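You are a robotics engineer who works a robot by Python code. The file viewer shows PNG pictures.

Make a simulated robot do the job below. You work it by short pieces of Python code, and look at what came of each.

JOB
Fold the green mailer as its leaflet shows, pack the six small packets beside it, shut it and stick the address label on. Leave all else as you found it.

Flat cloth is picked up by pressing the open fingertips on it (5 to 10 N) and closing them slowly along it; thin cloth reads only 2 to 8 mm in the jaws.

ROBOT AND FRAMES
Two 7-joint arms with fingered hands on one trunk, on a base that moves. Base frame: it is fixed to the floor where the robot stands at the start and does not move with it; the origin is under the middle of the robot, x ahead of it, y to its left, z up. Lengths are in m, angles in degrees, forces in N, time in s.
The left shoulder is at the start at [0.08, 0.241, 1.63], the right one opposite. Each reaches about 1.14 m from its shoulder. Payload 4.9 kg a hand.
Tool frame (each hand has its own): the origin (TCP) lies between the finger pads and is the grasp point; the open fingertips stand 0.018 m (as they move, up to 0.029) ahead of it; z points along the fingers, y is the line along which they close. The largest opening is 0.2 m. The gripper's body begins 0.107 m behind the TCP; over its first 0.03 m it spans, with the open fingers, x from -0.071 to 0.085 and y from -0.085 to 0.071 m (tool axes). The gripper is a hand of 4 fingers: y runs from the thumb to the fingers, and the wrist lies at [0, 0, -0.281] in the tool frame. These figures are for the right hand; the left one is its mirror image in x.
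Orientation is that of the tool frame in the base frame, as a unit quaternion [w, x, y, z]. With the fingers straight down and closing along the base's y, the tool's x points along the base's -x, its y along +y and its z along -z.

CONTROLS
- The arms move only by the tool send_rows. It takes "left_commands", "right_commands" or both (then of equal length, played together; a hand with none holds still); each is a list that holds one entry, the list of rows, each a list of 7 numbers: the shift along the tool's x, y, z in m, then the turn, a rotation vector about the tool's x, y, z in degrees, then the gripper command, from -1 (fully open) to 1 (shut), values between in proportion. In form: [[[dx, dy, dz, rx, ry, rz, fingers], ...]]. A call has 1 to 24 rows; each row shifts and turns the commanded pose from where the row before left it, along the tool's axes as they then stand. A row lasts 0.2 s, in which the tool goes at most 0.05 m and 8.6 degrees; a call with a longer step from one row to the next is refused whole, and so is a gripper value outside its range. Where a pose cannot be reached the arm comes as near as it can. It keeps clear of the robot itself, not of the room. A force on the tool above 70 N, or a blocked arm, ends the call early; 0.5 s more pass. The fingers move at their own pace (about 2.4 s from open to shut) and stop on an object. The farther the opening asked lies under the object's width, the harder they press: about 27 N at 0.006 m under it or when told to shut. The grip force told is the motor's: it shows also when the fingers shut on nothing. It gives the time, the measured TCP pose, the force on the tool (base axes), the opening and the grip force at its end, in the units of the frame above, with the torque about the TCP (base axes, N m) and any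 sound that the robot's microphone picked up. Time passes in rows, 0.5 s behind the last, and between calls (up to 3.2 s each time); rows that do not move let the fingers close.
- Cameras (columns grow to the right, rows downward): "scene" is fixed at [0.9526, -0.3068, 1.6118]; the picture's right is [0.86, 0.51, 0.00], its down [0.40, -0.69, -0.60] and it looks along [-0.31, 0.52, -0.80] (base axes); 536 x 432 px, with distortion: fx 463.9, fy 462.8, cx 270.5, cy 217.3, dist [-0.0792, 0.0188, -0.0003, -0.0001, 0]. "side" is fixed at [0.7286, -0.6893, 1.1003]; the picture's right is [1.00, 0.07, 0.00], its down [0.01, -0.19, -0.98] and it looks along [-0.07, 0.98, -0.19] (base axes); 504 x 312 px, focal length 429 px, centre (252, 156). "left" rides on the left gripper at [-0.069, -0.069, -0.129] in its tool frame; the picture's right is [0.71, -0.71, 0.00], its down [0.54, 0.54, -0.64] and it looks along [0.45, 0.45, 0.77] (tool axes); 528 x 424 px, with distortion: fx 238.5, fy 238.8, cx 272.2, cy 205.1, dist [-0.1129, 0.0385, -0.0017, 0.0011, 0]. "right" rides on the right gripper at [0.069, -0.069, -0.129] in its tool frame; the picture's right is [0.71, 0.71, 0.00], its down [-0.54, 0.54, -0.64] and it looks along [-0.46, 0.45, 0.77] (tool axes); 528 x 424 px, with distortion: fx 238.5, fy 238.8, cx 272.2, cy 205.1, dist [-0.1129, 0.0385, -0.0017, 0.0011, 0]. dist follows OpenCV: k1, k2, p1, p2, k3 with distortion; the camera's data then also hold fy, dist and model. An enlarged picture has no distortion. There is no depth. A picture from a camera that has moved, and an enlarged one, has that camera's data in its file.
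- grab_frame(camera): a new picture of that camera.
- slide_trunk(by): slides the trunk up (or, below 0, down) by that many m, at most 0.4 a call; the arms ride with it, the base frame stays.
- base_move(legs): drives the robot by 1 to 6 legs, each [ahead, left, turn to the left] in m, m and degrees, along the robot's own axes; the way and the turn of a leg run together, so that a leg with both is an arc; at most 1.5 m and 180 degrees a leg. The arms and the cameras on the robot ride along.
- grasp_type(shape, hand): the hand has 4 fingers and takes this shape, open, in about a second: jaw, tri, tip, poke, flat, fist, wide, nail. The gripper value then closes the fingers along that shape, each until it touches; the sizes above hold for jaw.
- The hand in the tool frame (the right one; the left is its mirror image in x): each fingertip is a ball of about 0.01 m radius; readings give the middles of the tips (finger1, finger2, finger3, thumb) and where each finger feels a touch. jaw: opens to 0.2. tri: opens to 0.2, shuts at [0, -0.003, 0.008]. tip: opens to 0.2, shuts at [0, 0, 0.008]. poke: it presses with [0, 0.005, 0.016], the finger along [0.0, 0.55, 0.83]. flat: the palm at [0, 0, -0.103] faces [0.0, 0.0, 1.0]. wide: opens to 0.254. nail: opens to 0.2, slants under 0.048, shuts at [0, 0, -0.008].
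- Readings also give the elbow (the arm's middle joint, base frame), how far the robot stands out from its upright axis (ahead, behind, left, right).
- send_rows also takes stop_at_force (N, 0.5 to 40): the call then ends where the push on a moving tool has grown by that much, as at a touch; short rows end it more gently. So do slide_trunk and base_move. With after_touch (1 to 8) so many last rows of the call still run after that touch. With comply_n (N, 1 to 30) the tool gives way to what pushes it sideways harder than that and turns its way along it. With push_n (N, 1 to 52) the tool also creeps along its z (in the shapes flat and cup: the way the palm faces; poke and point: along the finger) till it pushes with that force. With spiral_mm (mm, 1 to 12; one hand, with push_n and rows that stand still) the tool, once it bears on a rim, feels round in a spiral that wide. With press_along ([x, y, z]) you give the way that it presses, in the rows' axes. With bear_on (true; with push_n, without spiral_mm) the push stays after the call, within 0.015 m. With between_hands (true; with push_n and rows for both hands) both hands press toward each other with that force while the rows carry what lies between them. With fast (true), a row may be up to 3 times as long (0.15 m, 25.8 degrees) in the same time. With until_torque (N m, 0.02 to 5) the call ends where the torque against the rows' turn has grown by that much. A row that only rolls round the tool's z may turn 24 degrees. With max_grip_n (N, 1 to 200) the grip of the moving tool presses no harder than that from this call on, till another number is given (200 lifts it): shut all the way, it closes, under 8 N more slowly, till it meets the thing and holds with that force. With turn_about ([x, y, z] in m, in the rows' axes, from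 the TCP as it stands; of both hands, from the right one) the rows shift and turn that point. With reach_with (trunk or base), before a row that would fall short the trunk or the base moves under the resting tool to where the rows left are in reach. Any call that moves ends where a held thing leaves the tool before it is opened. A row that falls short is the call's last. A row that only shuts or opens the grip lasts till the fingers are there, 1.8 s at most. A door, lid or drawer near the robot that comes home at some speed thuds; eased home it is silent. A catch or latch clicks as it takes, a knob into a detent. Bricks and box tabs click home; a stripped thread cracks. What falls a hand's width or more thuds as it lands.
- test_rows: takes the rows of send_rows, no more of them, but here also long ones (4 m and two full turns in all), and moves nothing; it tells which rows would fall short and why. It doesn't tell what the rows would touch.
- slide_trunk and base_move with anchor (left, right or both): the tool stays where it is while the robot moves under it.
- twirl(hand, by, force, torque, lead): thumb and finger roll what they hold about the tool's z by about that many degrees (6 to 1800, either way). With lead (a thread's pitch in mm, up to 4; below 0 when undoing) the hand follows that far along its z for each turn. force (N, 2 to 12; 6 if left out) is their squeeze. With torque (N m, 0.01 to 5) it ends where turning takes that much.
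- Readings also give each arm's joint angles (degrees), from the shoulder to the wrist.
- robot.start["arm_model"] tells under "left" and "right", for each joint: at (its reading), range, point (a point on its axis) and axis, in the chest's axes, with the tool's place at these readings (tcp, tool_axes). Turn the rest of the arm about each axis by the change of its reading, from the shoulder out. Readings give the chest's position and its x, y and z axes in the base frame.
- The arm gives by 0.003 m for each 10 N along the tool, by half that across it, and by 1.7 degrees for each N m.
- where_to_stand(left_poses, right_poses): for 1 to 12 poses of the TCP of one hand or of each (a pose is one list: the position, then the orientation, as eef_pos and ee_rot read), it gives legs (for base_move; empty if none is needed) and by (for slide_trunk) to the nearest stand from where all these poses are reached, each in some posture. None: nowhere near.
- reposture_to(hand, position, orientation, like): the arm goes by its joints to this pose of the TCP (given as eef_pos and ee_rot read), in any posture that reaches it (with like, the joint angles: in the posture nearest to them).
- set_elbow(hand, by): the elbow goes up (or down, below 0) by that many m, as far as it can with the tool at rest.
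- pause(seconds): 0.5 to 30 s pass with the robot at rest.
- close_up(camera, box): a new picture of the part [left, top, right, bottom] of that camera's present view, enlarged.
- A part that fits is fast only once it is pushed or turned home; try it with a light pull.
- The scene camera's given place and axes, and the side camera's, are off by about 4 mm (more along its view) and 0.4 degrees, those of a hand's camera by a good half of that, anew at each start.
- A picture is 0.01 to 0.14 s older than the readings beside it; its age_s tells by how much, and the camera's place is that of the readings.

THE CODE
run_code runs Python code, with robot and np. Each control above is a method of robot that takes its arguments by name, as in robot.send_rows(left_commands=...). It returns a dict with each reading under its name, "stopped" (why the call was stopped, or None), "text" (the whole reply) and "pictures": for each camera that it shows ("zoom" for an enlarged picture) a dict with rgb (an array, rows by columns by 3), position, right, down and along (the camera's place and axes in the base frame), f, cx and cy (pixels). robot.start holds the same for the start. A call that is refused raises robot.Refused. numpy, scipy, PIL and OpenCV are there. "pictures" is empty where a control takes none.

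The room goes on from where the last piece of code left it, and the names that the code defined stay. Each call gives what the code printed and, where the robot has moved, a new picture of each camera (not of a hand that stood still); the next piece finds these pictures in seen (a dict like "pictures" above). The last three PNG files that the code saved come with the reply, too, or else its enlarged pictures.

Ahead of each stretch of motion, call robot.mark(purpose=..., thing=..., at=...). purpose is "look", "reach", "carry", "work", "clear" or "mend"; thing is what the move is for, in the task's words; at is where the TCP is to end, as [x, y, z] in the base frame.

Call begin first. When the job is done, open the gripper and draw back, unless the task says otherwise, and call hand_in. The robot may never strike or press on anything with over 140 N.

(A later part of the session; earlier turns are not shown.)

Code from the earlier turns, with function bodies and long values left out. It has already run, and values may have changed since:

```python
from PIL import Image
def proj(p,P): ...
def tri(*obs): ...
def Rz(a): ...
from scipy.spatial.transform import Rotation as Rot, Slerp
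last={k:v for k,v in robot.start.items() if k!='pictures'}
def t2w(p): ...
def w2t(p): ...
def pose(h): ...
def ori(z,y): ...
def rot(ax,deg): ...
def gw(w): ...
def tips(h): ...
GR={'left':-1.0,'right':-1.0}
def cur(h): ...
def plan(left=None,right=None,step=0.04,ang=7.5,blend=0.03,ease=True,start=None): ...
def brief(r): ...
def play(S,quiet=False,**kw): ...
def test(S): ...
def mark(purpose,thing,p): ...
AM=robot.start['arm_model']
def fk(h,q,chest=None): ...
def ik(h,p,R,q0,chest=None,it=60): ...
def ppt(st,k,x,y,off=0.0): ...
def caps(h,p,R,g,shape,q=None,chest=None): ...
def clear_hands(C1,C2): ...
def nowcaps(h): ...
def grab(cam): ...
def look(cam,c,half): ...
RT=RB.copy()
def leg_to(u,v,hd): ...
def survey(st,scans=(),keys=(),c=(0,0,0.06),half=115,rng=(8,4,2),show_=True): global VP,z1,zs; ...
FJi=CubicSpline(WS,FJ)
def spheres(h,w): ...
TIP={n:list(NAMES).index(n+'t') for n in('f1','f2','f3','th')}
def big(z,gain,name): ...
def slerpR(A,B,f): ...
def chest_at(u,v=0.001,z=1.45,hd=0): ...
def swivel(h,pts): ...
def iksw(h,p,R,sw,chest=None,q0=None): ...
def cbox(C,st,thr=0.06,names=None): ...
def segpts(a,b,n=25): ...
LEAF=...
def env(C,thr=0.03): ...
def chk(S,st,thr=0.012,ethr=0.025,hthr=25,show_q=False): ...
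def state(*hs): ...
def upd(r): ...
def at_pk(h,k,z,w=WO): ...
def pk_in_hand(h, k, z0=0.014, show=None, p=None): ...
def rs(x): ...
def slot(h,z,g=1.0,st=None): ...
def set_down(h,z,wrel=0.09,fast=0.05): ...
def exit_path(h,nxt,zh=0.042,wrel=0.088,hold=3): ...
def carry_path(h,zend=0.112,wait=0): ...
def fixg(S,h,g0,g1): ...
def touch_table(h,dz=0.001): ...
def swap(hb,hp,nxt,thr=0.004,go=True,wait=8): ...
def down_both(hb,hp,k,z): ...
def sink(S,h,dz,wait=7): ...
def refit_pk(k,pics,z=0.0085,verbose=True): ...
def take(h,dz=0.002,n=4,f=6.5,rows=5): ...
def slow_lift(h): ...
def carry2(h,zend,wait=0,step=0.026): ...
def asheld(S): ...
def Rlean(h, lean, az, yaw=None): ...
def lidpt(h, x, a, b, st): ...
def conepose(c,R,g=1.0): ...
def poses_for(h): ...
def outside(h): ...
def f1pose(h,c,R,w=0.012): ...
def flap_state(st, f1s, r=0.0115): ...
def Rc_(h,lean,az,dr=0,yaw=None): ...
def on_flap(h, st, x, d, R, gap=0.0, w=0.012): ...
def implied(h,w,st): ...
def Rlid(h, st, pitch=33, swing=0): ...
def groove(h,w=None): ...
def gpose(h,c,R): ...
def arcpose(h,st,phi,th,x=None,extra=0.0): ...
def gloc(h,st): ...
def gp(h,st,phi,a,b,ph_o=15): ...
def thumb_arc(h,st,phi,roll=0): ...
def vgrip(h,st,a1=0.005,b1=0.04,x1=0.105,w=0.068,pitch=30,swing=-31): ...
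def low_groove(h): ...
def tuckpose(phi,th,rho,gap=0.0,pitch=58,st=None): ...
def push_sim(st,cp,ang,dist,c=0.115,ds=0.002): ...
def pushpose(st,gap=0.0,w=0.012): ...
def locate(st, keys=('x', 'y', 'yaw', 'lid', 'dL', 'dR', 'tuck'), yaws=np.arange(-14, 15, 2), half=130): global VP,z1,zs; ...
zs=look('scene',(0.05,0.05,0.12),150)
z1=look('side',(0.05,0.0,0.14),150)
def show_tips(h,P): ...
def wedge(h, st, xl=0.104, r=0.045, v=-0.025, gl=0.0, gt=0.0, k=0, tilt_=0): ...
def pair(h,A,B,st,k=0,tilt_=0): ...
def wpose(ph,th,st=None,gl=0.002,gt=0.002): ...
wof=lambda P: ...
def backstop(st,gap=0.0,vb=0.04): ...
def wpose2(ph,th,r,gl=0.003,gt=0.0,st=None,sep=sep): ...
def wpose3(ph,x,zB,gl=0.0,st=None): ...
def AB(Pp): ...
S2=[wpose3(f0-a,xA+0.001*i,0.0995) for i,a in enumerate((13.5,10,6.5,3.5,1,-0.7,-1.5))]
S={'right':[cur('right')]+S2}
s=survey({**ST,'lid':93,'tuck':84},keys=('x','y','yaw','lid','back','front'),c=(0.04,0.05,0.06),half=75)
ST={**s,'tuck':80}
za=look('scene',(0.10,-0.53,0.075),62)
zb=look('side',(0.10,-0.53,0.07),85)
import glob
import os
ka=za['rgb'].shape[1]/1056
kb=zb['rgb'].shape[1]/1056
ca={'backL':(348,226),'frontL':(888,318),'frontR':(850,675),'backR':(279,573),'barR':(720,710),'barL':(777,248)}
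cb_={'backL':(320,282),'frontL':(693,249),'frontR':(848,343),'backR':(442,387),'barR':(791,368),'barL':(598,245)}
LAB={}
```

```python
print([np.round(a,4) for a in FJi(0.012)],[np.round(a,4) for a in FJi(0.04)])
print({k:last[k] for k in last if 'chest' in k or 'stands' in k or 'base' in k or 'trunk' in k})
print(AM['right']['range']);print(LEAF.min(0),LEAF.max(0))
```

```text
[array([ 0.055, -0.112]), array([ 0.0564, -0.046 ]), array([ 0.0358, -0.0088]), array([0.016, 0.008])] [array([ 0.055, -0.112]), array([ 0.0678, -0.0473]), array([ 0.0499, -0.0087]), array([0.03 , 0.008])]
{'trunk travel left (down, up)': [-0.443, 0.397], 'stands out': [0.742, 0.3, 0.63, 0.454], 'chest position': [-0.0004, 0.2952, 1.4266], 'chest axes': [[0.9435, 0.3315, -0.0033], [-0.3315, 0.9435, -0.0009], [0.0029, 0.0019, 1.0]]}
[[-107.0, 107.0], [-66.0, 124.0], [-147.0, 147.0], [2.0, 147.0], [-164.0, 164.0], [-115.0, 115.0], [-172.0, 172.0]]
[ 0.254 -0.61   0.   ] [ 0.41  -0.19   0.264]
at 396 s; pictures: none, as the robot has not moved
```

```python
def R0l(az,pitch=0):
    # right hand, level pairs, camera on top; az 0 = pointing to the left, 90 = pointing at the robot
    a=np.radians(az);g=np.radians(pitch);z=np.array([-np.sin(a)*np.cos(g),np.cos(a)*np.cos(g),-np.sin(g)])
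    return ori(z,[0,0,1])@rot([0,0,1],135)
R=R0l(35,0);print('cam up?',(R@np.array([0.069,-0.069,-0.129])).round(3))
Pc_,radc,Nc=spheres('right',0.0125)
print({f:(R@Pc_[TIP[f]]).round(4) for f in TIP})
ZL=0.0748
def pickpose(az,pitch,u=0.1585,v=-0.555,w=0.028):
    R=R0l(az,pitch);Q=Pc_@R.T;lows=sorted(TIP,key=lambda f:Q[TIP[f]][2])[:2];inner=min(lows,key=lambda f:Q[TIP[f]][0])
    p=np.array([u,v,0])-Q[TIP[inner]];p[2]=ZL-0.008*R[2,2];return (p,R,gw(w))
def margin(q):return np.min(np.minimum(q-rgR[:,0],rgR[:,1]-q)[[0,1,2,4,5,6]])
rgR=np.array(AM['right']['range'],float)
def best(h,P,ch,q0):
    b=None
    for sw in(45,65,85,105):
        q,e,s_=iksw(h,P[0],P[1],sw,ch,q0)
        if e<0.5 and q[3]>25:
            m=margin(q)
            if b is None or m>b[0]:b=(round(m),sw,q.round().astype(int).tolist())
    return b
q0=np.array([40,60,-95,60,110,-85,70.])
for az in(30,40):
    Pk=pickpose(az,25);Rp=rot([0,1,0],-30)@R0l(az,0);Pp=(np.array([0.085,0.04,0.135]),Rp,1)
    for (u,v,hd) in((-0.45,-0.25,0),(-0.42,-0.25,0),(-0.42,-0.35,0),(-0.42,-0.45,0),(-0.42,-0.35,20),(-0.45,-0.35,20),(-0.45,-0.45,20),(-0.5,-0.4,25)):
        ch=chest_at(u,v,1.427,hd);print(az,(u,v,hd),best('right',Pk,ch,q0),best('right',Pp,ch,q0))
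```

```text
cam up? [ 0.074 -0.106  0.098]
{'f1': array([0.0048, 0.0131, 0.0115]), 'f2': array([ 0.0048,  0.0131, -0.0115]), 'f3': array([-0.014 , -0.    , -0.0115]), 'th': array([-0.014 , -0.    ,  0.0115])}
30 (-0.45, -0.25, 0) (13, 105, [36, 62, -112, 26, 144, -102, -2]) (48, 45, [6, 39, -68, 60, 115, -67, 13])
30 (-0.42, -0.25, 0) (20, 105, [45, 64, -116, 42, 144, -95, 1]) (50, 45, [11, 37, -72, 67, 114, -64, 16])
30 (-0.42, -0.35, 0) (25, 85, [46, 58, -102, 54, 130, -90, 14]) (46, 45, [-8, 41, -63, 53, 118, -60, 12])
30 (-0.42, -0.45, 0) (31, 85, [41, 57, -104, 59, 133, -81, 19]) None
30 (-0.42, -0.35, 20) (25, 85, [82, 57, -109, 69, 126, -88, 17]) (52, 45, [29, 35, -79, 74, 112, -53, 21])
30 (-0.45, -0.35, 20) (25, 85, [77, 58, -106, 63, 127, -90, 15]) (51, 45, [26, 36, -74, 69, 113, -56, 19])
30 (-0.45, -0.45, 20) (34, 85, [72, 57, -109, 69, 130, -80, 21]) (46, 45, [6, 41, -63, 53, 118, -54, 14])
30 (-0.5, -0.4, 25) (26, 85, [75, 58, -104, 58, 129, -89, 15]) (48, 45, [20, 40, -66, 57, 116, -58, 14])
40 (-0.45, -0.25, 0) None (38, 45, [-2, 44, -61, 51, 111, -77, 13])
40 (-0.42, -0.25, 0) (10, 105, [36, 63, -113, 30, 139, -105, -6]) (41, 45, [2, 41, -65, 59, 110, -74, 17])
40 (-0.42, -0.35, 0) (19, 105, [35, 64, -116, 44, 145, -94, 2]) (43, 45, [-17, 47, -56, 41, 114, -72, 12])
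40 (-0.42, -0.45, 0) (24, 85, [33, 58, -101, 49, 131, -91, 14]) None
40 (-0.42, -0.35, 20) (24, 105, [70, 67, -121, 64, 140, -87, 5]) (51, 45, [21, 38, -71, 68, 109, -64, 23])
40 (-0.45, -0.35, 20) (23, 105, [66, 66, -119, 56, 141, -90, 4]) (48, 45, [18, 40, -67, 61, 110, -67, 20])
40 (-0.45, -0.45, 20) (26, 85, [64, 57, -106, 62, 128, -89, 16]) (49, 45, [-2, 47, -57, 41, 115, -66, 13])
40 (-0.5, -0.4, 25) (20, 105, [64, 65, -118, 49, 144, -91, 3]) (45, 45, [12, 45, -59, 47, 113, -70, 14])
at 396 s; pictures: none, as the robot has not moved
```

```python
from PIL import ImageDraw
def marks(cam,name):
    p=grab(cam);im=Image.fromarray(p['rgb']).resize((p['rgb'].shape[1]*2,p['rgb'].shape[0]*2),Image.BICUBIC);d=ImageDraw.Draw(im)
    for rr,col in((0.32,'red'),(0.8,'yellow')):
        a=np.linspace(0,2*np.pi,200);Pw_=t2w(np.c_[-0.46+rr*np.cos(a),-0.34+rr*np.sin(a),np.full(200,-0.78)])
        dd=Pw_-np.array(p['position']);ok=(dd@np.array(p['along']))/np.linalg.norm(dd,axis=1)>0.55
        for x,y in proj(p,Pw_[ok])*2:d.ellipse([x-2,y-2,x+2,y+2],fill=col)
    im.save(name)
marks('left','l.png');marks('right','r.png');marks('scene','a.png')
```

```text
at 396 s; pictures: l.png, r.png, a.png
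```

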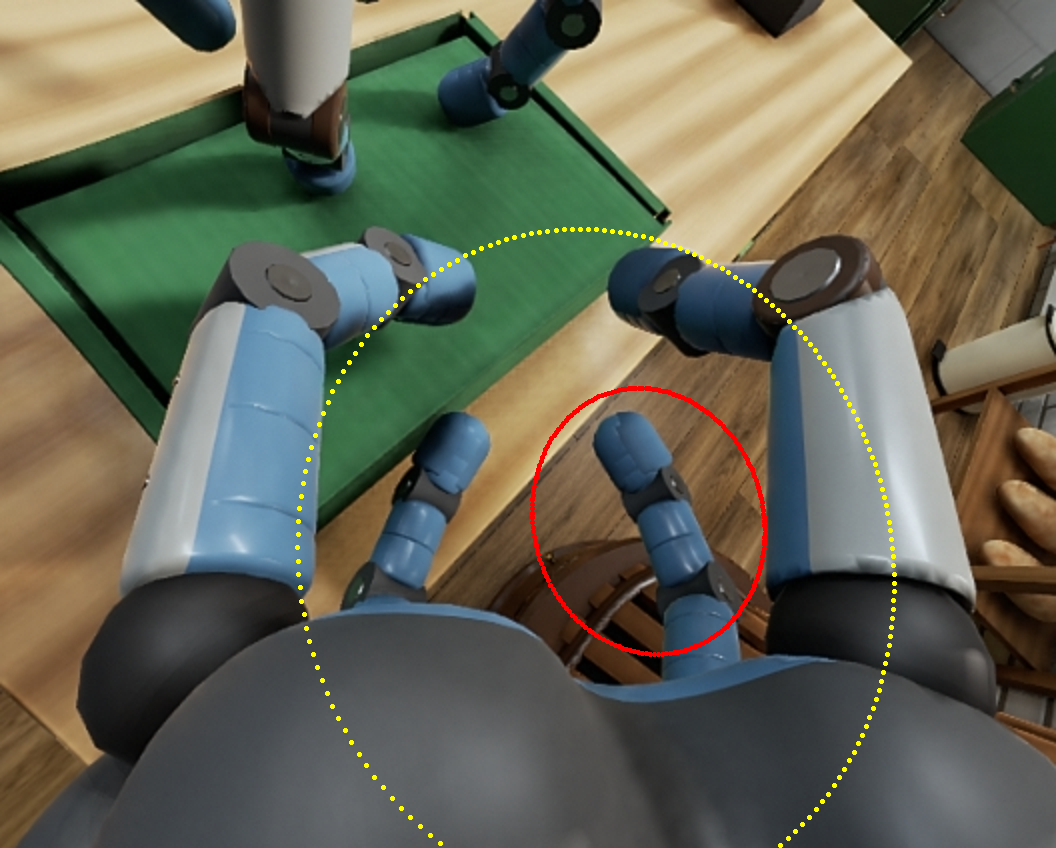

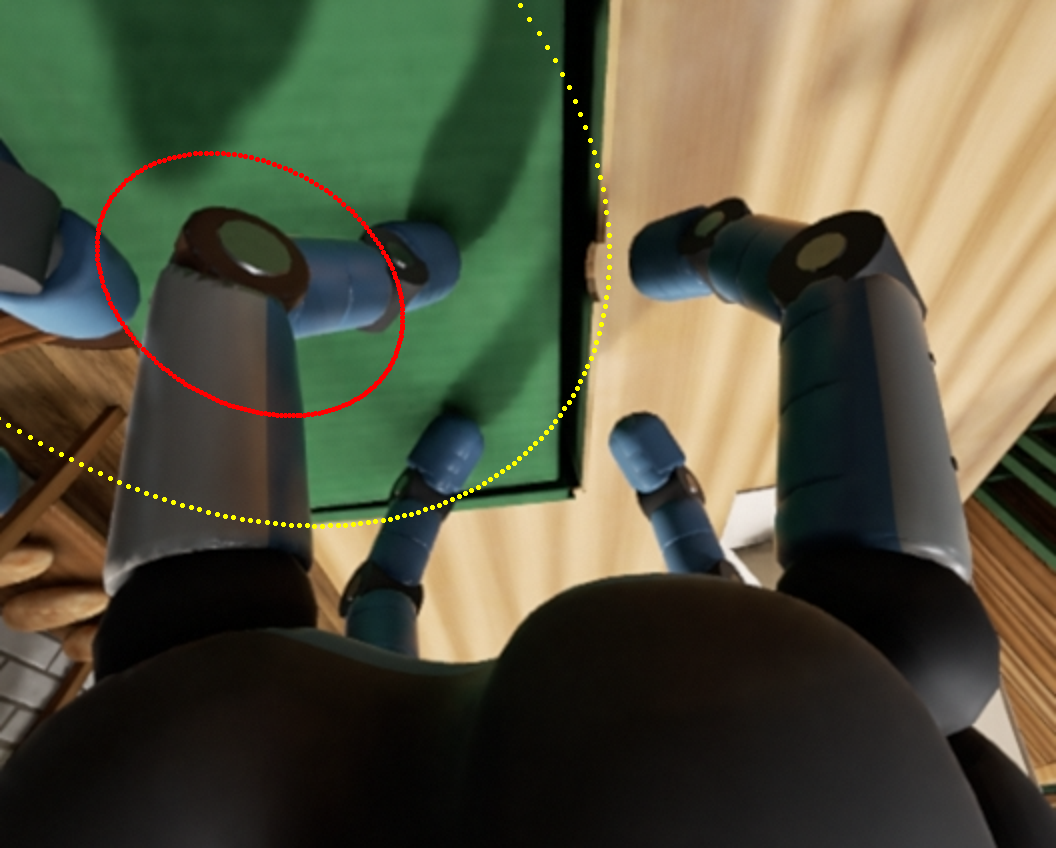

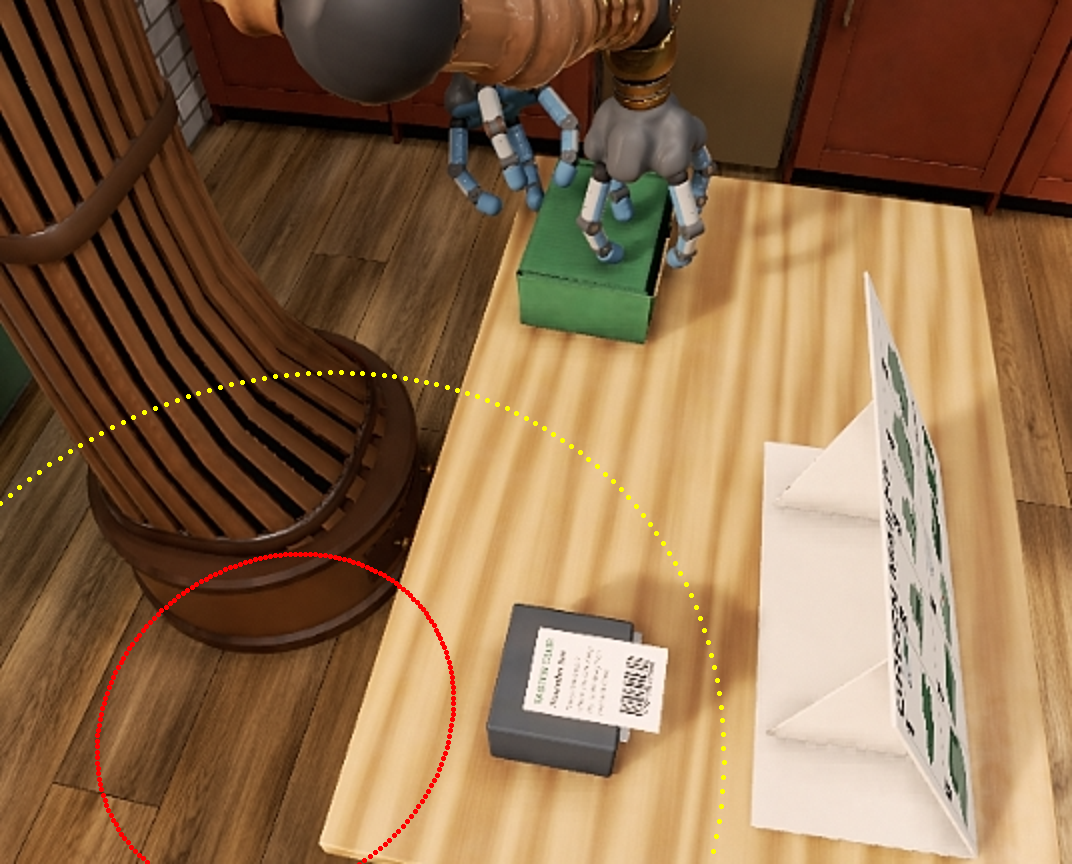

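```python
print(last['robot x, y, heading'],w2t(last['chest position']),np.degrees(np.arctan2(RT[1,0],RT[0,0])))
CH=chest_at(-0.46,-0.34,1.427,15)
def boxd(Q,lo,hi):
    lo=np.array(lo);hi=np.array(hi);return np.linalg.norm(np.maximum(0,np.maximum(lo-Q,Q-hi)),axis=1)
def disp_clear(Pp):
    Q,rd,N_=spheres('right',0.1*(1-Pp[2]));Q=Q@Pp[1].T+Pp[0];rd=np.where(rd==0.01,0.0118,rd);o={}
    for k,(lo,hi) in {'body':((0.026,-0.591,0),(0.1375,-0.471,0.0745)),'bar':((0.137,-0.580,0.0715),(0.1455,-0.481,0.0745)),'label':((0.055,-0.5686,0.0745),(0.1693,-0.4927,0.075))}.items():
        d=boxd(Q,lo,hi)-rd;i=np.argsort(d)[:3];o[k]=[(N_[j],round(float(d[j]*1000),1)) for j in i]
    d=Q[:,2]-rd;o['table']=(N_[d.argmin()],round(float(d.min()*1000)));return o
AZ,PI=35,20
for w in(0.030,0.0135):
    Pk=pickpose(AZ,PI,w=w);print(w,disp_clear(Pk),show_tips('right',Pk))
q,e,_=iksw('right',Pk[0],Pk[1],85,CH,q0);print(q.round(),e,env(caps('right',*Pk,'jaw',q,CH),0.2))
# label in the hand once it has lined up with the fingers
Pk=pickpose(AZ,PI,w=0.0135);Q=Pc_@Pk[1].T+Pk[0];PIN=(Q[TIP['th']]+Q[TIP['f3']])/2;print('pinch',PIN.round(4))
LX=PIN[0]-0.0549;LY=PIN[1]+0.5307;print(LX,LY)
def placepose(beta,st=None,lift=0.0,w=0.0135,az=None):
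    st=st or ST;Rb=Rz(np.radians(st['yaw']));Rl=Rb@rot([0,1,0],-beta);E=ppt(st,'lid',-0.156-0.018,0.021,-0.002)
    R=Rl@R0l(AZ if az is None else az,0);c=E+Rl@np.array([LX,LY,0])+np.array([0,0,lift])
    return (c-R@((Pc_[TIP['th']]+Pc_[TIP['f3']])/2),R,gw(w))
for b in(26,28,30,32,34):
    Pp=placepose(b);C=caps('right',*Pp,'jaw');cb=cbox(C,ST,0.03);print(b,Pp[0].round(3),{k:cb[k] for k in sorted(cb,key=cb.get)[:4]})
```

```text
[-0.0023, 0.2953, 19.1] [-0.5751  0.0399  0.6466] 19.38753820417586
0.03 {'body': [('f3m', 4.2), ('f3d', 4.7), ('f3e', 5.2)], 'bar': [('f3t', 4.4), ('f3e', 5.1), ('tht', 5.3)], 'label': [('f3t', 4.5), ('tht', 4.6), ('f3e', 5.5)], 'table': ('f3p', 36)} ({'f1': [0.177, -0.53, 0.091], 'f2': [0.184, -0.54, 0.058], 'f3': [0.155, -0.56, 0.058], 'th': [0.148, -0.55, 0.091]}, [0.321, -0.768, 0.174])
0.0135 {'body': [('tht', 8.0), ('f3m', 8.0), ('f3d', 8.4)], 'bar': [('tht', 2.2), ('f3t', 3.2), ('f3e', 3.6)], 'label': [('f3t', -1.0), ('tht', -0.9), ('f1t', -0.2)], 'table': ('f3p', 40)} ({'f1': [0.173, -0.535, 0.086], 'f2': [0.178, -0.542, 0.064], 'f3': [0.158, -0.555, 0.064], 'th': [0.154, -0.549, 0.086]}, [0.321, -0.768, 0.174])
[  59.   56. -100.   43.  129. -101.    7.] 5.264777269432495e-13 {'leaf': (42, 'f2p'), 'disp': (-13, 'f3m')}
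pinch [ 0.1562 -0.5518  0.0748]
0.1013458575719659 -0.02108075098449036
26 [0.071 0.051 0.133] {'f3p:lid': -2, 'f3m:lid': 0, 'f3p:tuck': 4, 'f3m:tuck': 7}
28 [0.069 0.052 0.136] {'f3p:lid': 2, 'f3m:lid': 4, 'f3p:tuck': 8, 'f3m:tuck': 10}
30 [0.067 0.052 0.14 ] {'f3p:lid': 6, 'f3m:lid': 8, 'f3p:tuck': 12, 'f3m:tuck': 14}
32 [0.065 0.052 0.143] {'f3p:lid': 10, 'f3m:lid': 12, 'f3p:tuck': 16, 'f3m:tuck': 18}
34 [0.063 0.052 0.147] {'f3p:lid': 14, 'f3m:lid': 16, 'f3p:tuck': 19, 'f3m:tuck': 21}
at 396 s; pictures: none, as the robot has not moved
```

```python
AZ,PI=45,22;STAND=(-0.44,-0.41,20)
CH=chest_at(STAND[0],STAND[1],1.427,STAND[2])
for w in(0.032,0.0135):
    Pk=pickpose(AZ,PI,w=w);print(w,disp_clear(Pk),show_tips('right',Pk))
for sw in(60,75,90,105):
    q,e,_=iksw('right',Pk[0],Pk[1],sw,CH,q0);print(sw,q.round(),round(e,3),env(caps('right',*Pk,'jaw',q,CH),0.2)['leaf'],fk('right',q,CH)[2][3].round(2))
Q=Pc_@Pk[1].T+Pk[0];PIN=(Q[TIP['th']]+Q[TIP['f3']])/2;LX=PIN[0]-0.0549;LY=PIN[1]+0.5307;print(PIN,LX,LY)
for b in(24,26,28):
    Pp=placepose(b);C=caps('right',*Pp,'jaw');cb=cbox(C,ST,0.03);print(b,Pp[0].round(3),{k:cb[k] for k in sorted(cb,key=cb.get)[:4]})
Pp=placepose(27)
for sw in(60,75,90,105):
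    qp,e,_=iksw('right',Pp[0],Pp[1],sw,CH,np.array([15,45,-70,60,115,-65,15.]));print('place',sw,qp.round(),round(e,3),env(caps('right',*Pp,'jaw',qp,CH),0.3)['leaf'])
qp=iksw('right',Pp[0],Pp[1],85,CH,qp)[0];CRp=caps('right',*Pp,'jaw',qp,CH)
WP=0.05
def pinpose(lean,k,x=0.012,beta=27,gap=0.0,st=None,E=None,Rb=None):
    # left hand, two rear tips on the label's far end; lean = wrist toward the robot
    st=st or ST;Rb=Rz(np.radians(st['yaw'])) if Rb is None else Rb;Rl=Rb@rot([0,1,0],-beta);E=ppt(st,'lid',-0.156-0.018,0.021,-0.002) if E is None else E
    A=E+Rl@np.array([x,0,0.0120+gap]);Rh=Rb@rot([0,1,0],-lean);d=Rh[:,0];z=-Rh[:,2];sp=(WP+0.02)/np.sqrt(2)
    R=ori(z,d)@rot([0,0,1],45+90*k);return (A+d*sp/2-z*0.008,R,gw(WP))
for k in range(4):
    Pl=pinpose(40,k);ql,e,_=iksw('left',Pl[0],Pl[1],60,CH,last['left_joint angles']);Pv=pinpose(0,k,beta=0);qv,e2,_=iksw('left',Pv[0],Pv[1],60,CH,ql)
    print(k,round(np.degrees(Rot.from_matrix(pose('left')[1].T@Pl[1]).magnitude())),ql.round(),round(e,2),qv.round(),round(e2,2),clear_hands(caps('left',*Pl,'jaw',ql,CH),CRp),'cam',(Pl[1]@np.array([-0.069,-0.069,0])).round(2))
```

```text
0.032 {'body': [('f3t', 6.2), ('f3e', 6.6), ('tht', 7.4)], 'bar': [('f3t', 5.2), ('tht', 5.5), ('f3e', 6.2)], 'label': [('f3t', 4.9), ('tht', 5.0), ('f1t', 5.2)], 'table': ('f3m', 38)} ({'f1': [0.172, -0.526, 0.092], 'f2': [0.181, -0.536, 0.058], 'f3': [0.155, -0.562, 0.058], 'th': [0.146, -0.552, 0.092]}, [0.353, -0.733, 0.183])
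0.0135 {'body': [('tht', 6.6), ('the', 8.0), ('f3t', 9.0)], 'bar': [('tht', 1.3), ('f3t', 3.2), ('the', 3.5)], 'label': [('f3t', -1.1), ('tht', -1.0), ('f1t', -1.0)], 'table': ('f3p', 43)} ({'f1': [0.169, -0.532, 0.086], 'f2': [0.175, -0.539, 0.064], 'f3': [0.158, -0.555, 0.064], 'th': [0.152, -0.549, 0.086]}, [0.353, -0.733, 0.183])
60 [  64.   45.  -82.   55.  106. -109.   16.] 0.0 (39, 'palm') [-0.03 -0.81  0.34]
75 [  64.   52.  -95.   55.  119. -102.   13.] 0.0 (39, 'palm') [-0.01 -0.83  0.37]
90 [  62.   59. -108.   55.  131.  -96.    9.] 0.0 (39, 'palm') [ 0.02 -0.84  0.4 ]
105 [  59.   65. -120.   55.  144.  -91.    3.] 0.0 (39, 'palm') [ 0.04 -0.83  0.44]
[ 0.1555 -0.552   0.0748] 0.10055632142849572 -0.02125632142849576
24 [0.072 0.054 0.129] {'f3p:lid': -2, 'f3m:lid': 0, 'f3p:tuck': 0, 'f3m:tuck': 2}
26 [0.07  0.054 0.132] {'f3p:lid': 3, 'f3p:tuck': 4, 'f3m:lid': 5, 'f3m:tuck': 6}
28 [0.068 0.054 0.136] {'f3p:lid': 7, 'f3p:tuck': 8, 'f3m:lid': 9, 'f3m:tuck': 10}
place 60 [  6.  50. -76.  49. 128. -62.  16.] 0.0 (31, 'fore')
place 75 [  7.  56. -90.  49. 144. -57.  11.] 0.0 (30, 'fore')
place 90 [   6.   61. -104.   49.  161.  -54.    4.] 0.0 (29, 'fore')
place 105 [   6.   62. -106.   49.  164.  -54.    3.] 0.242 (29, 'fore')
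0 163 [ 105.   48. -120.  125.   35.  -55.  -36.] 0.0 [ 67.  51. -96. 107.  51. -97. -28.] 0.0 (11, 'f2m/thm') cam [-0.07  0.   -0.06]
1 115 [  64.   94. -147.  124.  164.   34.  154.] 11.43 [  52.  102. -147.  101.  161.  -17.  172.] 165.33 (11, 'f3m/thm') cam [ 0.   0.1 -0. ]
2 49 [ 105.   48. -120.  125.   35.  -55.  144.] 0.0 [ 67.  51. -96. 107.  51. -97. 152.] 0.0 (11, 'thm/thm') cam [ 0.07 -0.    0.06]
3 83 [ 105.   48. -120.  125.   35.  -55.   54.] 0.0 [ 67.  51. -96. 107.  51. -97.  62.] 0.0 (11, 'f1m/thm') cam [-0.  -0.1  0. ]
at 396 s; pictures: none, as the robot has not moved
```

```python
WP=0.042
def pinpose(lean,side,k=3,x=0.012,beta=27,gap=0.0,st=None,E=None,Rb=None):
    # left hand, rear-left tip on the label's far end; wrist leans back and to the left
    st=st or ST;Rb=Rz(np.radians(st['yaw'])) if Rb is None else Rb;Rl=Rb@rot([0,1,0],-beta);E=ppt(st,'lid',-0.156-0.018,0.021,-0.002) if E is None else E
    sp=(WP+0.02)/np.sqrt(2);A=E+Rl@np.array([x,sp/2,0.0120+gap]);Rh=Rb@rot([0,1,0],-lean)@rot([1,0,0],-side);d=Rh[:,0];z=-Rh[:,2]
    R=ori(z,d)@rot([0,0,1],45+90*k);return (A+d*sp/2-Rh[:,1]*sp/2-z*0.008,R,gw(WP))
def labeld(Pl,h,beta=27):
    Rl=Rz(np.radians(ST['yaw']))@rot([0,1,0],-beta);E=ppt(ST,'lid',-0.156-0.018,0.021,-0.002)
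    Q,rd,N_=spheres(h,0.1*(1-Pl[2]));Q=(Q@Pl[1].T+Pl[0]-E)@Rl;rd=np.where(rd==0.01,0.0118,rd);d=boxd(Q,(0,-0.038,0),(0.114,0.038,0))-rd
    return {f:round(float(min(d[i] for i,n in enumerate(N_) if n.startswith(f))*1000)) for f in TIP}
for lean,side in((35,0),(35,15),(35,25),(30,25),(40,25),(35,35)):
  for k in(2,3):
    Pl=pinpose(lean,side,k);ql,e,_=iksw('left',Pl[0],Pl[1],70,CH,last['left_joint angles']);Pv=pinpose(0,0,k,beta=0);qv,e2,_=iksw('left',Pv[0],Pv[1],70,CH,ql)
    cb=cbox(caps('left',*Pl,'jaw'),ST,0.02)
    print(lean,side,k,round(np.degrees(Rot.from_matrix((Rz(np.radians(20))@pose('left')[1]).T@Pl[1]).magnitude())),ql.round(),round(e,2),qv.round(),clear_hands(caps('left',*Pl,'jaw',ql,CH),CRp),labeld(Pl,'left'),{k:cb[k] for k in sorted(cb,key=cb.get)[:2]})
```

```text
35 0 2 35 [  96.   56. -119.  124.   36.  -56.  154.] 0.0 [  66.   58. -101.  107.   57.  -90.  157.] (13, 'thm/thm') {'f1': 6, 'f2': 0, 'f3': 0, 'th': 6} {'f2d:lid': 5, 'f3d:lid': 5}
35 0 3 90 [  96.   56. -119.  124.   36.  -56.   64.] 0.0 [  66.   58. -101.  107.   57.  -90.   67.] (13, 'f1m/thm') {'f1': 6, 'f2': 6, 'f3': 0, 'th': 0} {'f3d:lid': 5, 'thd:lid': 5}
35 15 2 24 [  97.   56. -113.  117.   65.  -53.  130.] 0.0 [  66.   58. -101.  107.   57.  -90.  157.] (22, 'thm/thm') {'f1': 6, 'f2': 0, 'f3': 11, 'th': 18} {'f2d:lid': 5, 'f2m:lid': 6}
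35 15 3 85 [  97.   56. -113.  117.   65.  -53.   40.] 0.0 [  66.   58. -101.  107.   57.  -90.   67.] (22, 'f1m/thm') {'f1': 18, 'f2': 6, 'f3': 0, 'th': 11} {'f3d:lid': 5, 'f3m:lid': 6}
35 25 2 19 [  95.   55. -109.  109.   83.  -56.  115.] 0.0 [  66.   58. -101.  107.   57.  -90.  157.] (29, 'thd/thd') {'f1': 6, 'f2': 0, 'f3': 19, 'th': 25} {'f2m:lid': 4, 'f2d:lid': 4}
35 25 3 82 [  95.   55. -109.  109.   83.  -56.   25.] 0.0 [  66.   58. -101.  107.   57.  -90.   67.] (29, 'f1d/thd') {'f1': 25, 'f2': 6, 'f3': 0, 'th': 19} {'f3m:lid': 4, 'f3d:lid': 4}
30 25 2 24 [  92.   56. -107.  109.   81.  -60.  120.] 0.0 [  66.   58. -101.  107.   57.  -90.  157.] (24, 'thm/thm') {'f1': 2, 'f2': 0, 'f3': 19, 'th': 21} {'f2m:lid': 5, 'f2d:lid': 5}
30 25 3 81 [  92.   56. -107.  109.   81.  -60.   30.] 0.0 [  66.   58. -101.  107.   57.  -90.   67.] (24, 'f1m/thm') {'f1': 21, 'f2': 2, 'f3': 0, 'th': 19} {'f3m:lid': 5, 'f3d:lid': 5}
40 25 2 14 [  98.   55. -111.  110.   85.  -52.  110.] 0.0 [  66.   58. -101.  107.   57.  -90.  157.] (33, 'thd/thd') {'f1': 10, 'f2': 0, 'f3': 18, 'th': 28} {'f2m:lid': 2, 'f2d:lid': 3}
40 25 3 84 [  99.   55. -111.  110.   85.  -52.   20.] 0.0 [  66.   58. -101.  107.   57.  -90.   67.] (33, 'f1d/thd') {'f1': 28, 'f2': 10, 'f3': 0, 'th': 18} {'f3m:lid': 2, 'f3d:lid': 3}
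35 35 2 19 [  92.   55. -105.  101.   97.  -62.  103.] 0.0 [  66.   58. -101.  107.   57.  -90.  157.] (34, 'thd/thd') {'f1': 6, 'f2': 0, 'f3': 25, 'th': 31} {'f2m:lid': 1, 'f2d:lid': 1}
35 35 3 81 [  92.   55. -105.  101.   97.  -62.   13.] 0.0 [  66.   58. -101.  107.   57.  -90.   67.] (34, 'f1d/thd') {'f1': 31, 'f2': 6, 'f3': 0, 'th': 25} {'f3m:lid': 1, 'f3d:lid': 1}
at 396 s; pictures: none, as the robot has not moved
```

```python
def pincone(x=0.025,y=0.012,beta=27,lean=5,side=15,gap=0.0,E=None,Rb=None,w=0.016):
    # left cone, its front-left tip on the label at (x,y)
    Rb=Rz(np.radians(ST['yaw'])) if Rb is None else Rb;Rl=Rb@rot([0,1,0],-beta);E=ppt(ST,'lid',-0.156-0.018,0.021,-0.002) if E is None else E
    sp=(w+0.02)/np.sqrt(2);A=E+Rl@np.array([x,y,0.012])+np.array([0,0,gap]);Rh=Rb@rot([0,1,0],-lean)@rot([1,0,0],-side);d=Rh[:,0];z=-Rh[:,2]
    R=ori(z,d)@rot([0,0,1],45+180);return (A-d*sp/2-Rh[:,1]*sp/2-z*0.008,R,gw(w))
Pl=pincone();ql,e,_=iksw('left',Pl[0],Pl[1],65,CH,last['left_joint angles']);cb=cbox(caps('left',*Pl,'jaw'),ST,0.03)
print(ql.round(),e,clear_hands(caps('left',*Pl,'jaw',ql,CH),CRp),labeld(Pl,'left'),{k:cb[k] for k in sorted(cb,key=cb.get)[:2]},Pl[0])
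LW=(Pl[0]+np.array([-0.04,0.035,0.06]),Pl[1],Pl[2])
c0=w2t(last['chest position']);hd0=last['robot x, y, heading'][2]-np.degrees(np.arctan2(RT[1,0],RT[0,0]));rb0=w2t([*last['robot x, y, heading'][:2],0.78])
Rm=Rz(np.radians(STAND[2]-hd0));rb1=np.array([STAND[0],STAND[1],0])
tonow=lambda Pp:(Rm.T@(Pp[0]-rb1)+rb0,Rm.T@Pp[1],Pp[2])
Pk=pickpose(AZ,PI,w=0.032)
SO=(np.array([0.15,-0.62,0.165]),Pk[1],Pk[2]);RN=tonow(SO);print(RN[0])
pR,RR_=pose('right');pL,RL=pose('left')
WR=[(pR+np.array([0,-0.008,0.04]),slerpR(RR_,RN[1],0.03),GR['right']),(pR+np.array([-0.04,-0.17,0.085]),slerpR(RR_,RN[1],0.45),gw(0.055)),RN]
WL=[(pL+np.array([-0.022,0.012,0.03]),slerpR(RL,LW[1],0.1),GR['left']),LW]
S=plan(left=WL,right=WR,blend=0.025)
print(len(S['right']));chk(S,ST,thr=0.02,ethr=0.06,hthr=40);test(S)
```

```text
[ 78.  54. -99. 108.  68. -86. 144.] 4.709370258072539e-13 (21, 'thp/thm') {'f1': 0, 'f2': 10, 'f3': 16, 'th': 6} {'f2d:back': 10, 'f2d:lid': 10} [-0.0284  0.0785  0.1141]
[-0.0963 -0.3609  0.165 ]
14
0 ('left', {'f2d:back': 2, 'f2t:back': 3, 'f2d:lid': 6, 'f2m:back': 7}) ('right', {'f3t:lid': -2, 'f3d:lid': -1, 'thd:lid': -1, 'tht:lid': -1}) (24, 'f1m/thp')
1 ('left', {'f2d:back': 10, 'f2d:lid': 10, 'f2t:back': 11, 'f2t:lid': 11}) ('right', {'f3d:lid': 17, 'f3t:lid': 17, 'thd:lid': 19, 'tht:lid': 19}) (37, 'f1m/thp')
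13 ('left', 'ik', np.float64(0.006)) ('left', 'q', [57, 17, -78, 126, 32, -114, 171], 'sw', 18) ('right', 'q', [76, 63, -105, 71, 129, -101, 16], 'sw', 86)
every row is in reach
left fingertips at the last pose, as now bent (base frame): [[0.476, 0.568, 0.941], [0.417, 0.55, 0.935], [0.433, 0.492, 0.951], [0.492, 0.51, 0.957]]
right fingertips at the last pose, as now bent (base frame): [[0.597, 0.116, 0.973], [0.616, 0.097, 0.906], [0.564, 0.047, 0.905], [0.545, 0.066, 0.973]]
at 396 s; pictures: scene, side
```

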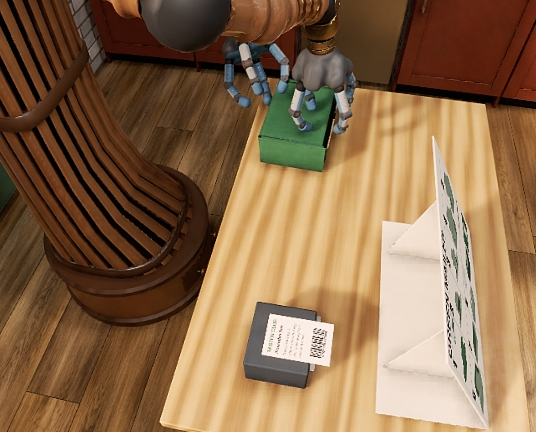

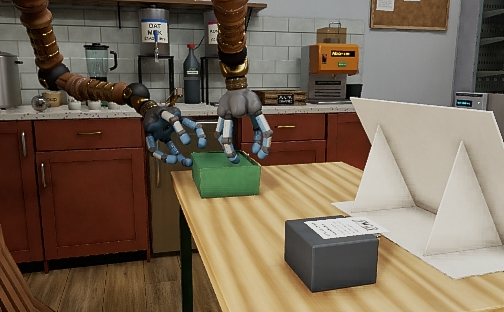

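```python
Pl=pincone(lean=10,side=22);ql,e,_=iksw('left',Pl[0],Pl[1],65,CH,last['left_joint angles']);print(ql.round(),clear_hands(caps('left',*Pl,'jaw',ql,CH),CRp),labeld(Pl,'left'))
LW=(np.array([-0.08,0.125,0.165]),slerpR(RL,Pl[1],0.15),Pl[2])
WL=[(pL+np.array([-0.02,0.012,0.03]),slerpR(RL,LW[1],0.4),GR['left']),LW]
S=plan(left=WL,right=WR,blend=0.025)
chk(S,ST,thr=0.015,ethr=0.06,hthr=30)
q=last['left_joint angles'];q,e=ik('left',LW[0],LW[1],q,None,200)
for t in np.linspace(0,1,6)[1:]:
    ch=chest_at(c0[0]+t*(STAND[0]-c0[0]),c0[1]+t*(STAND[1]-c0[1]),1.427,t*20);q,e=ik('left',LW[0],LW[1],q,ch,200);print(q.round(),round(e,4),round(swivel('left',fk('left',q,ch)[2])))
print(leg_to(*STAND))
```

```text
[ 82.  54. -99. 106.  75. -81. 136.] (31, 'thm/thd') {'f1': 0, 'f2': 8, 'f3': 17, 'th': 9}
0 ('left', {'f2d:back': 2, 'f2t:back': 3, 'f2d:lid': 6, 'f2m:back': 7}) ('right', {'f3t:lid': -2, 'f3d:lid': -1, 'thd:lid': -1, 'tht:lid': -1}) (24, 'f1m/thp')
1 ('left', {'f2d:back': 5, 'f2t:back': 6, 'f2d:lid': 6, 'f2t:lid': 8})
2 ('left', {'f2d:back': 11, 'f2d:lid': 11, 'f2t:back': 13, 'f2t:lid': 13})
13 ('left', 'q', [95, 50, -128, 131, 49, -41, 145], 'sw', 60) ('right', 'q', [76, 63, -105, 71, 129, -101, 16], 'sw', 86)
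[  95.   61. -129.  129.   65.  -32.  134.] 0.0 78
[  93.   72. -129.  125.   90.  -26.  111.] 0.0 93
[  97.   72. -124.  119.  108.  -36.   90.] 0.0002 93
[  97.   70. -119.  110.  117.  -48.   79.] 0.0 91
[  94.   70. -113.   99.  123.  -58.   70.] 0.0002 90
[0.058041485260473556, -0.46990411407377625, 20.28753820417586]
at 396 s; pictures: none, as the robot has not moved
```

```python
mark('clear','shut mailer',RN[0])
r=play(S);state()
s=survey(ST,keys=('x','y','yaw','lid','back','front'),c=(0.04,0.05,0.06),half=75)
big(z1,1.2,'b.png');big(zs,1.1,'c.png')
```

```text
t 399.5 stopped: None | left joints allow a turn about the tool's z of: [360.0, -30.0] | right joints allow a turn about the tool's z of: [170.0, -190.0]
left [-0.0804  0.1245  0.1643] w 0.0168 F [0.2, 0.6, -0.5] gf 0.0 q [96.4, 49.3, -128.7, 131.3, 47.9, -41.2, 145.0] sw 60 None
right [-0.0948 -0.3621  0.1625] w 0.0308 F [-0.4, -0.1, 0.4] gf 0.1 q [76.7, 62.8, -104.5, 71.2, 128.4, -101.2, 16.3] sw 85 None
{'x': 30.6, 'y': 54.6, 'yaw': -2.6, 'lid': 94.0, 'back': 86.7, 'front': 88.0} n 1565 med 0.75
at 400 s; pictures: scene, right, left, side, a.png, b.png, c.png
```

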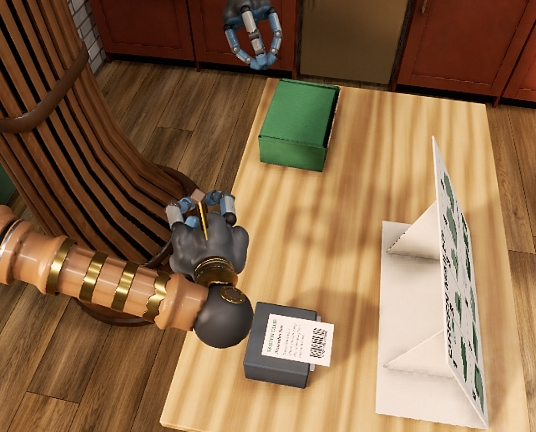

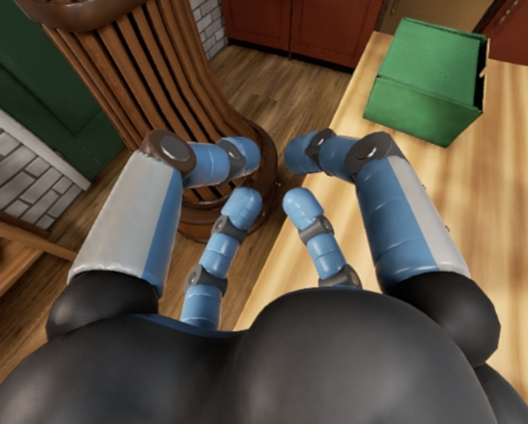

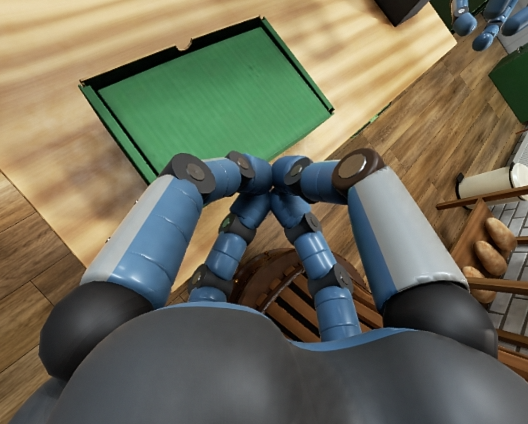

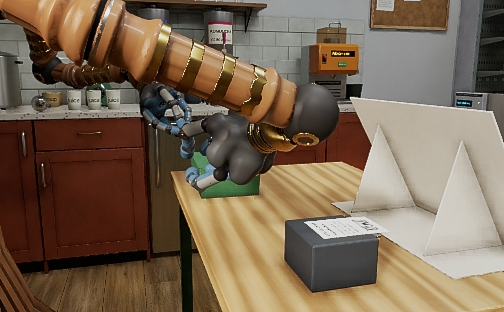

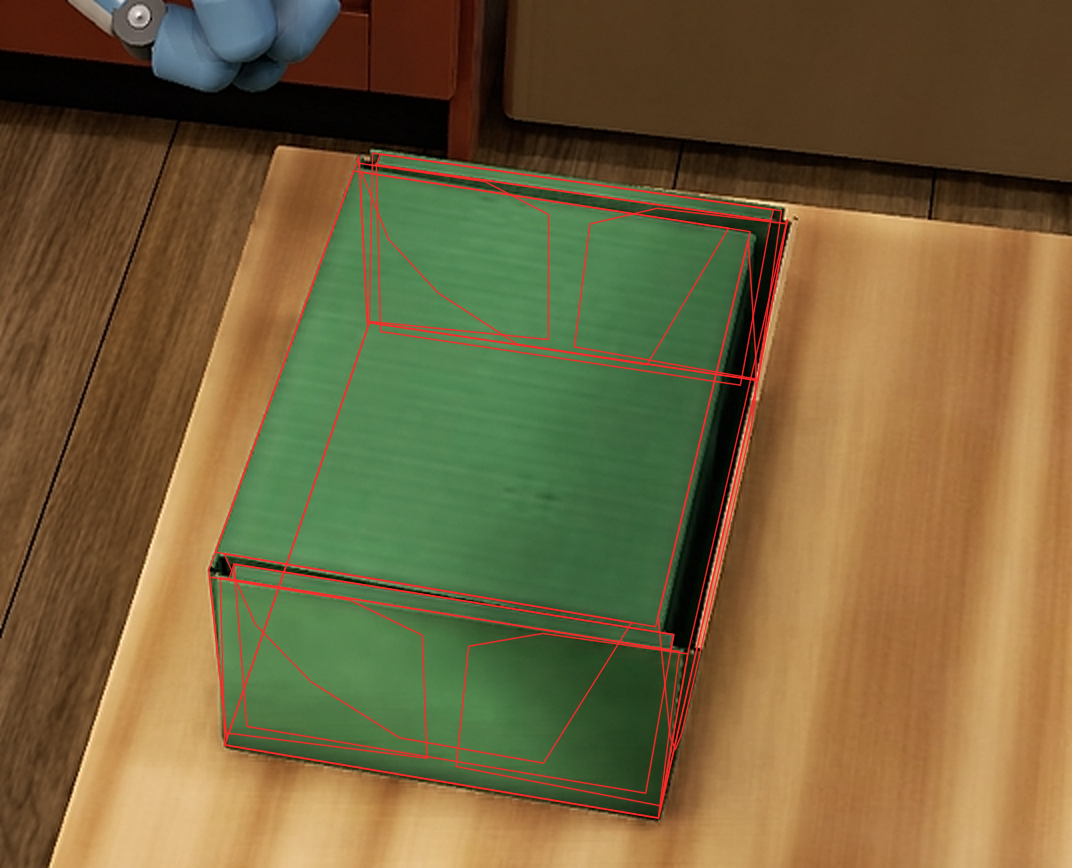

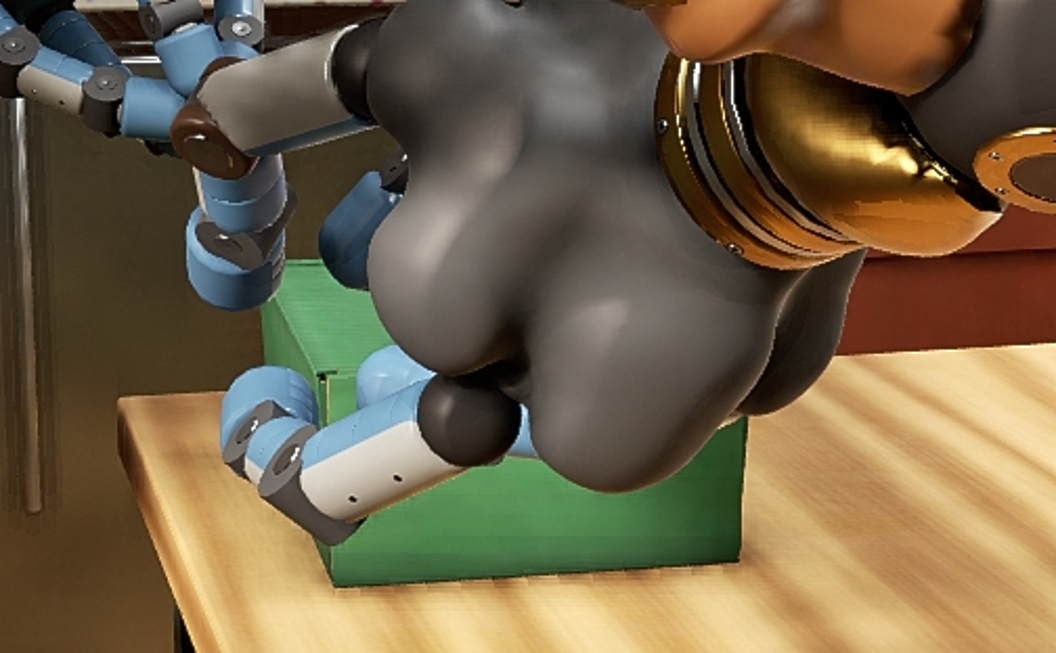

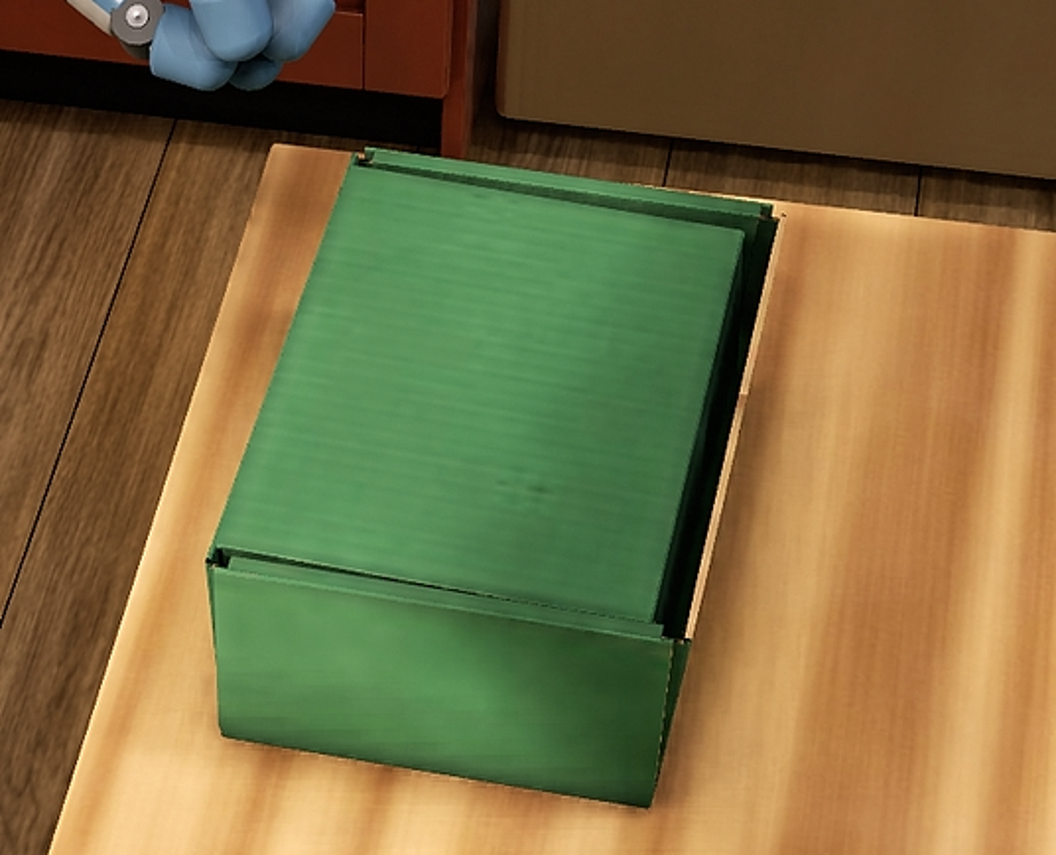

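```python
ST={**s,'front':86}
mark('reach','address label',SO[0])
r=upd(robot.base_move(legs=[leg_to(*STAND)],anchor='left'));brief(r);state()
print(w2t(last['chest position']),last['robot x, y, heading'],env(nowcaps('right'),0.2))
```

```text
t 409.5 stopped: None | 
left [-0.0802  0.1266  0.1657] w 0.0151 F [-0.1, -1.3, -0.4] gf 0.0 q [95.3, 67.9, -112.1, 100.1, 120.6, -59.7, 71.2] sw 87 None
right [ 0.1526 -0.6148  0.1625] w 0.0313 F [-0.9, -0.2, 0.0] gf 0.0 q [76.6, 62.7, -104.5, 71.0, 128.3, -101.1, 16.2] sw 85 None
[-0.4387 -0.4083  0.6458] [0.2729, -0.0836, 40.0] {'leaf': (52, 'palm'), 'disp': (50, 'f2m')}
at 409 s; pictures: scene, right, side
```

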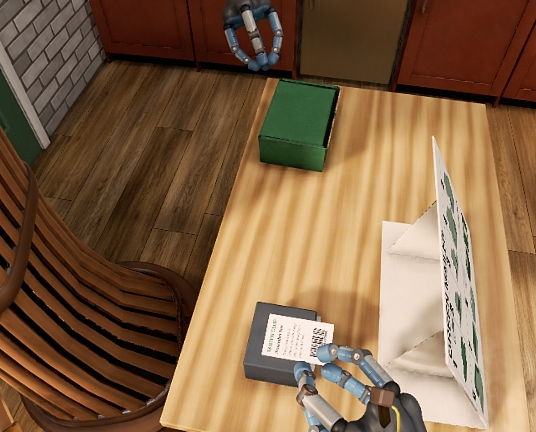

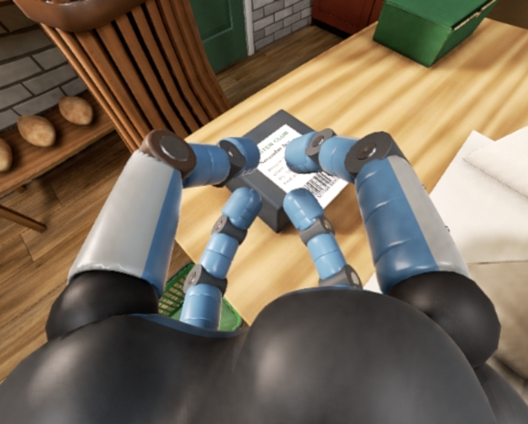

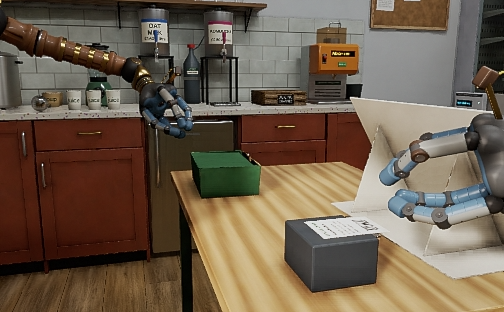

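```python
LC=np.array([[0.0549,-0.4930,ZL],[0.1692,-0.4926,ZL],[0.1694,-0.5684,ZL],[0.0551,-0.5688,ZL]])
def lab_ov(z,name,LC_=None,hands=('right',),gain=1.0):
    k=1056/z['rgb'].shape[1];im=Image.fromarray(np.clip(z['rgb']*gain,0,255).astype(np.uint8)).resize((1056,int(z['rgb'].shape[0]*k)),Image.BICUBIC);d=ImageDraw.Draw(im)
    L=LC if LC_ is None else LC_
    pts=np.concatenate([np.linspace(a,b,12) for a,b in zip(L,np.roll(L,-1,0))]);uv=(proj(z,t2w(pts))+0.5)*k
    d.line([tuple(x) for x in uv],fill='red',width=1)
    for h in hands:
        for t in tips(h):
            x,y=(proj(z,t2w(t))+0.5)*k;rr=0.0115*z['f']/np.linalg.norm(t2w(t)-np.array(z['position']))*k;d.ellipse([x-rr,y-rr,x+rr,y+rr],outline='yellow')
    im.save(name)
zr=look('right',(0.13,-0.54,0.075),90);lab_ov(zr,'r.png')
za=look('scene',(0.15,-0.57,0.11),62);lab_ov(za,'a.png')
zb=look('side',(0.14,-0.57,0.11),85);lab_ov(zb,'b.png')
```

```text
at 409 s; pictures: r.png, a.png, b.png
```

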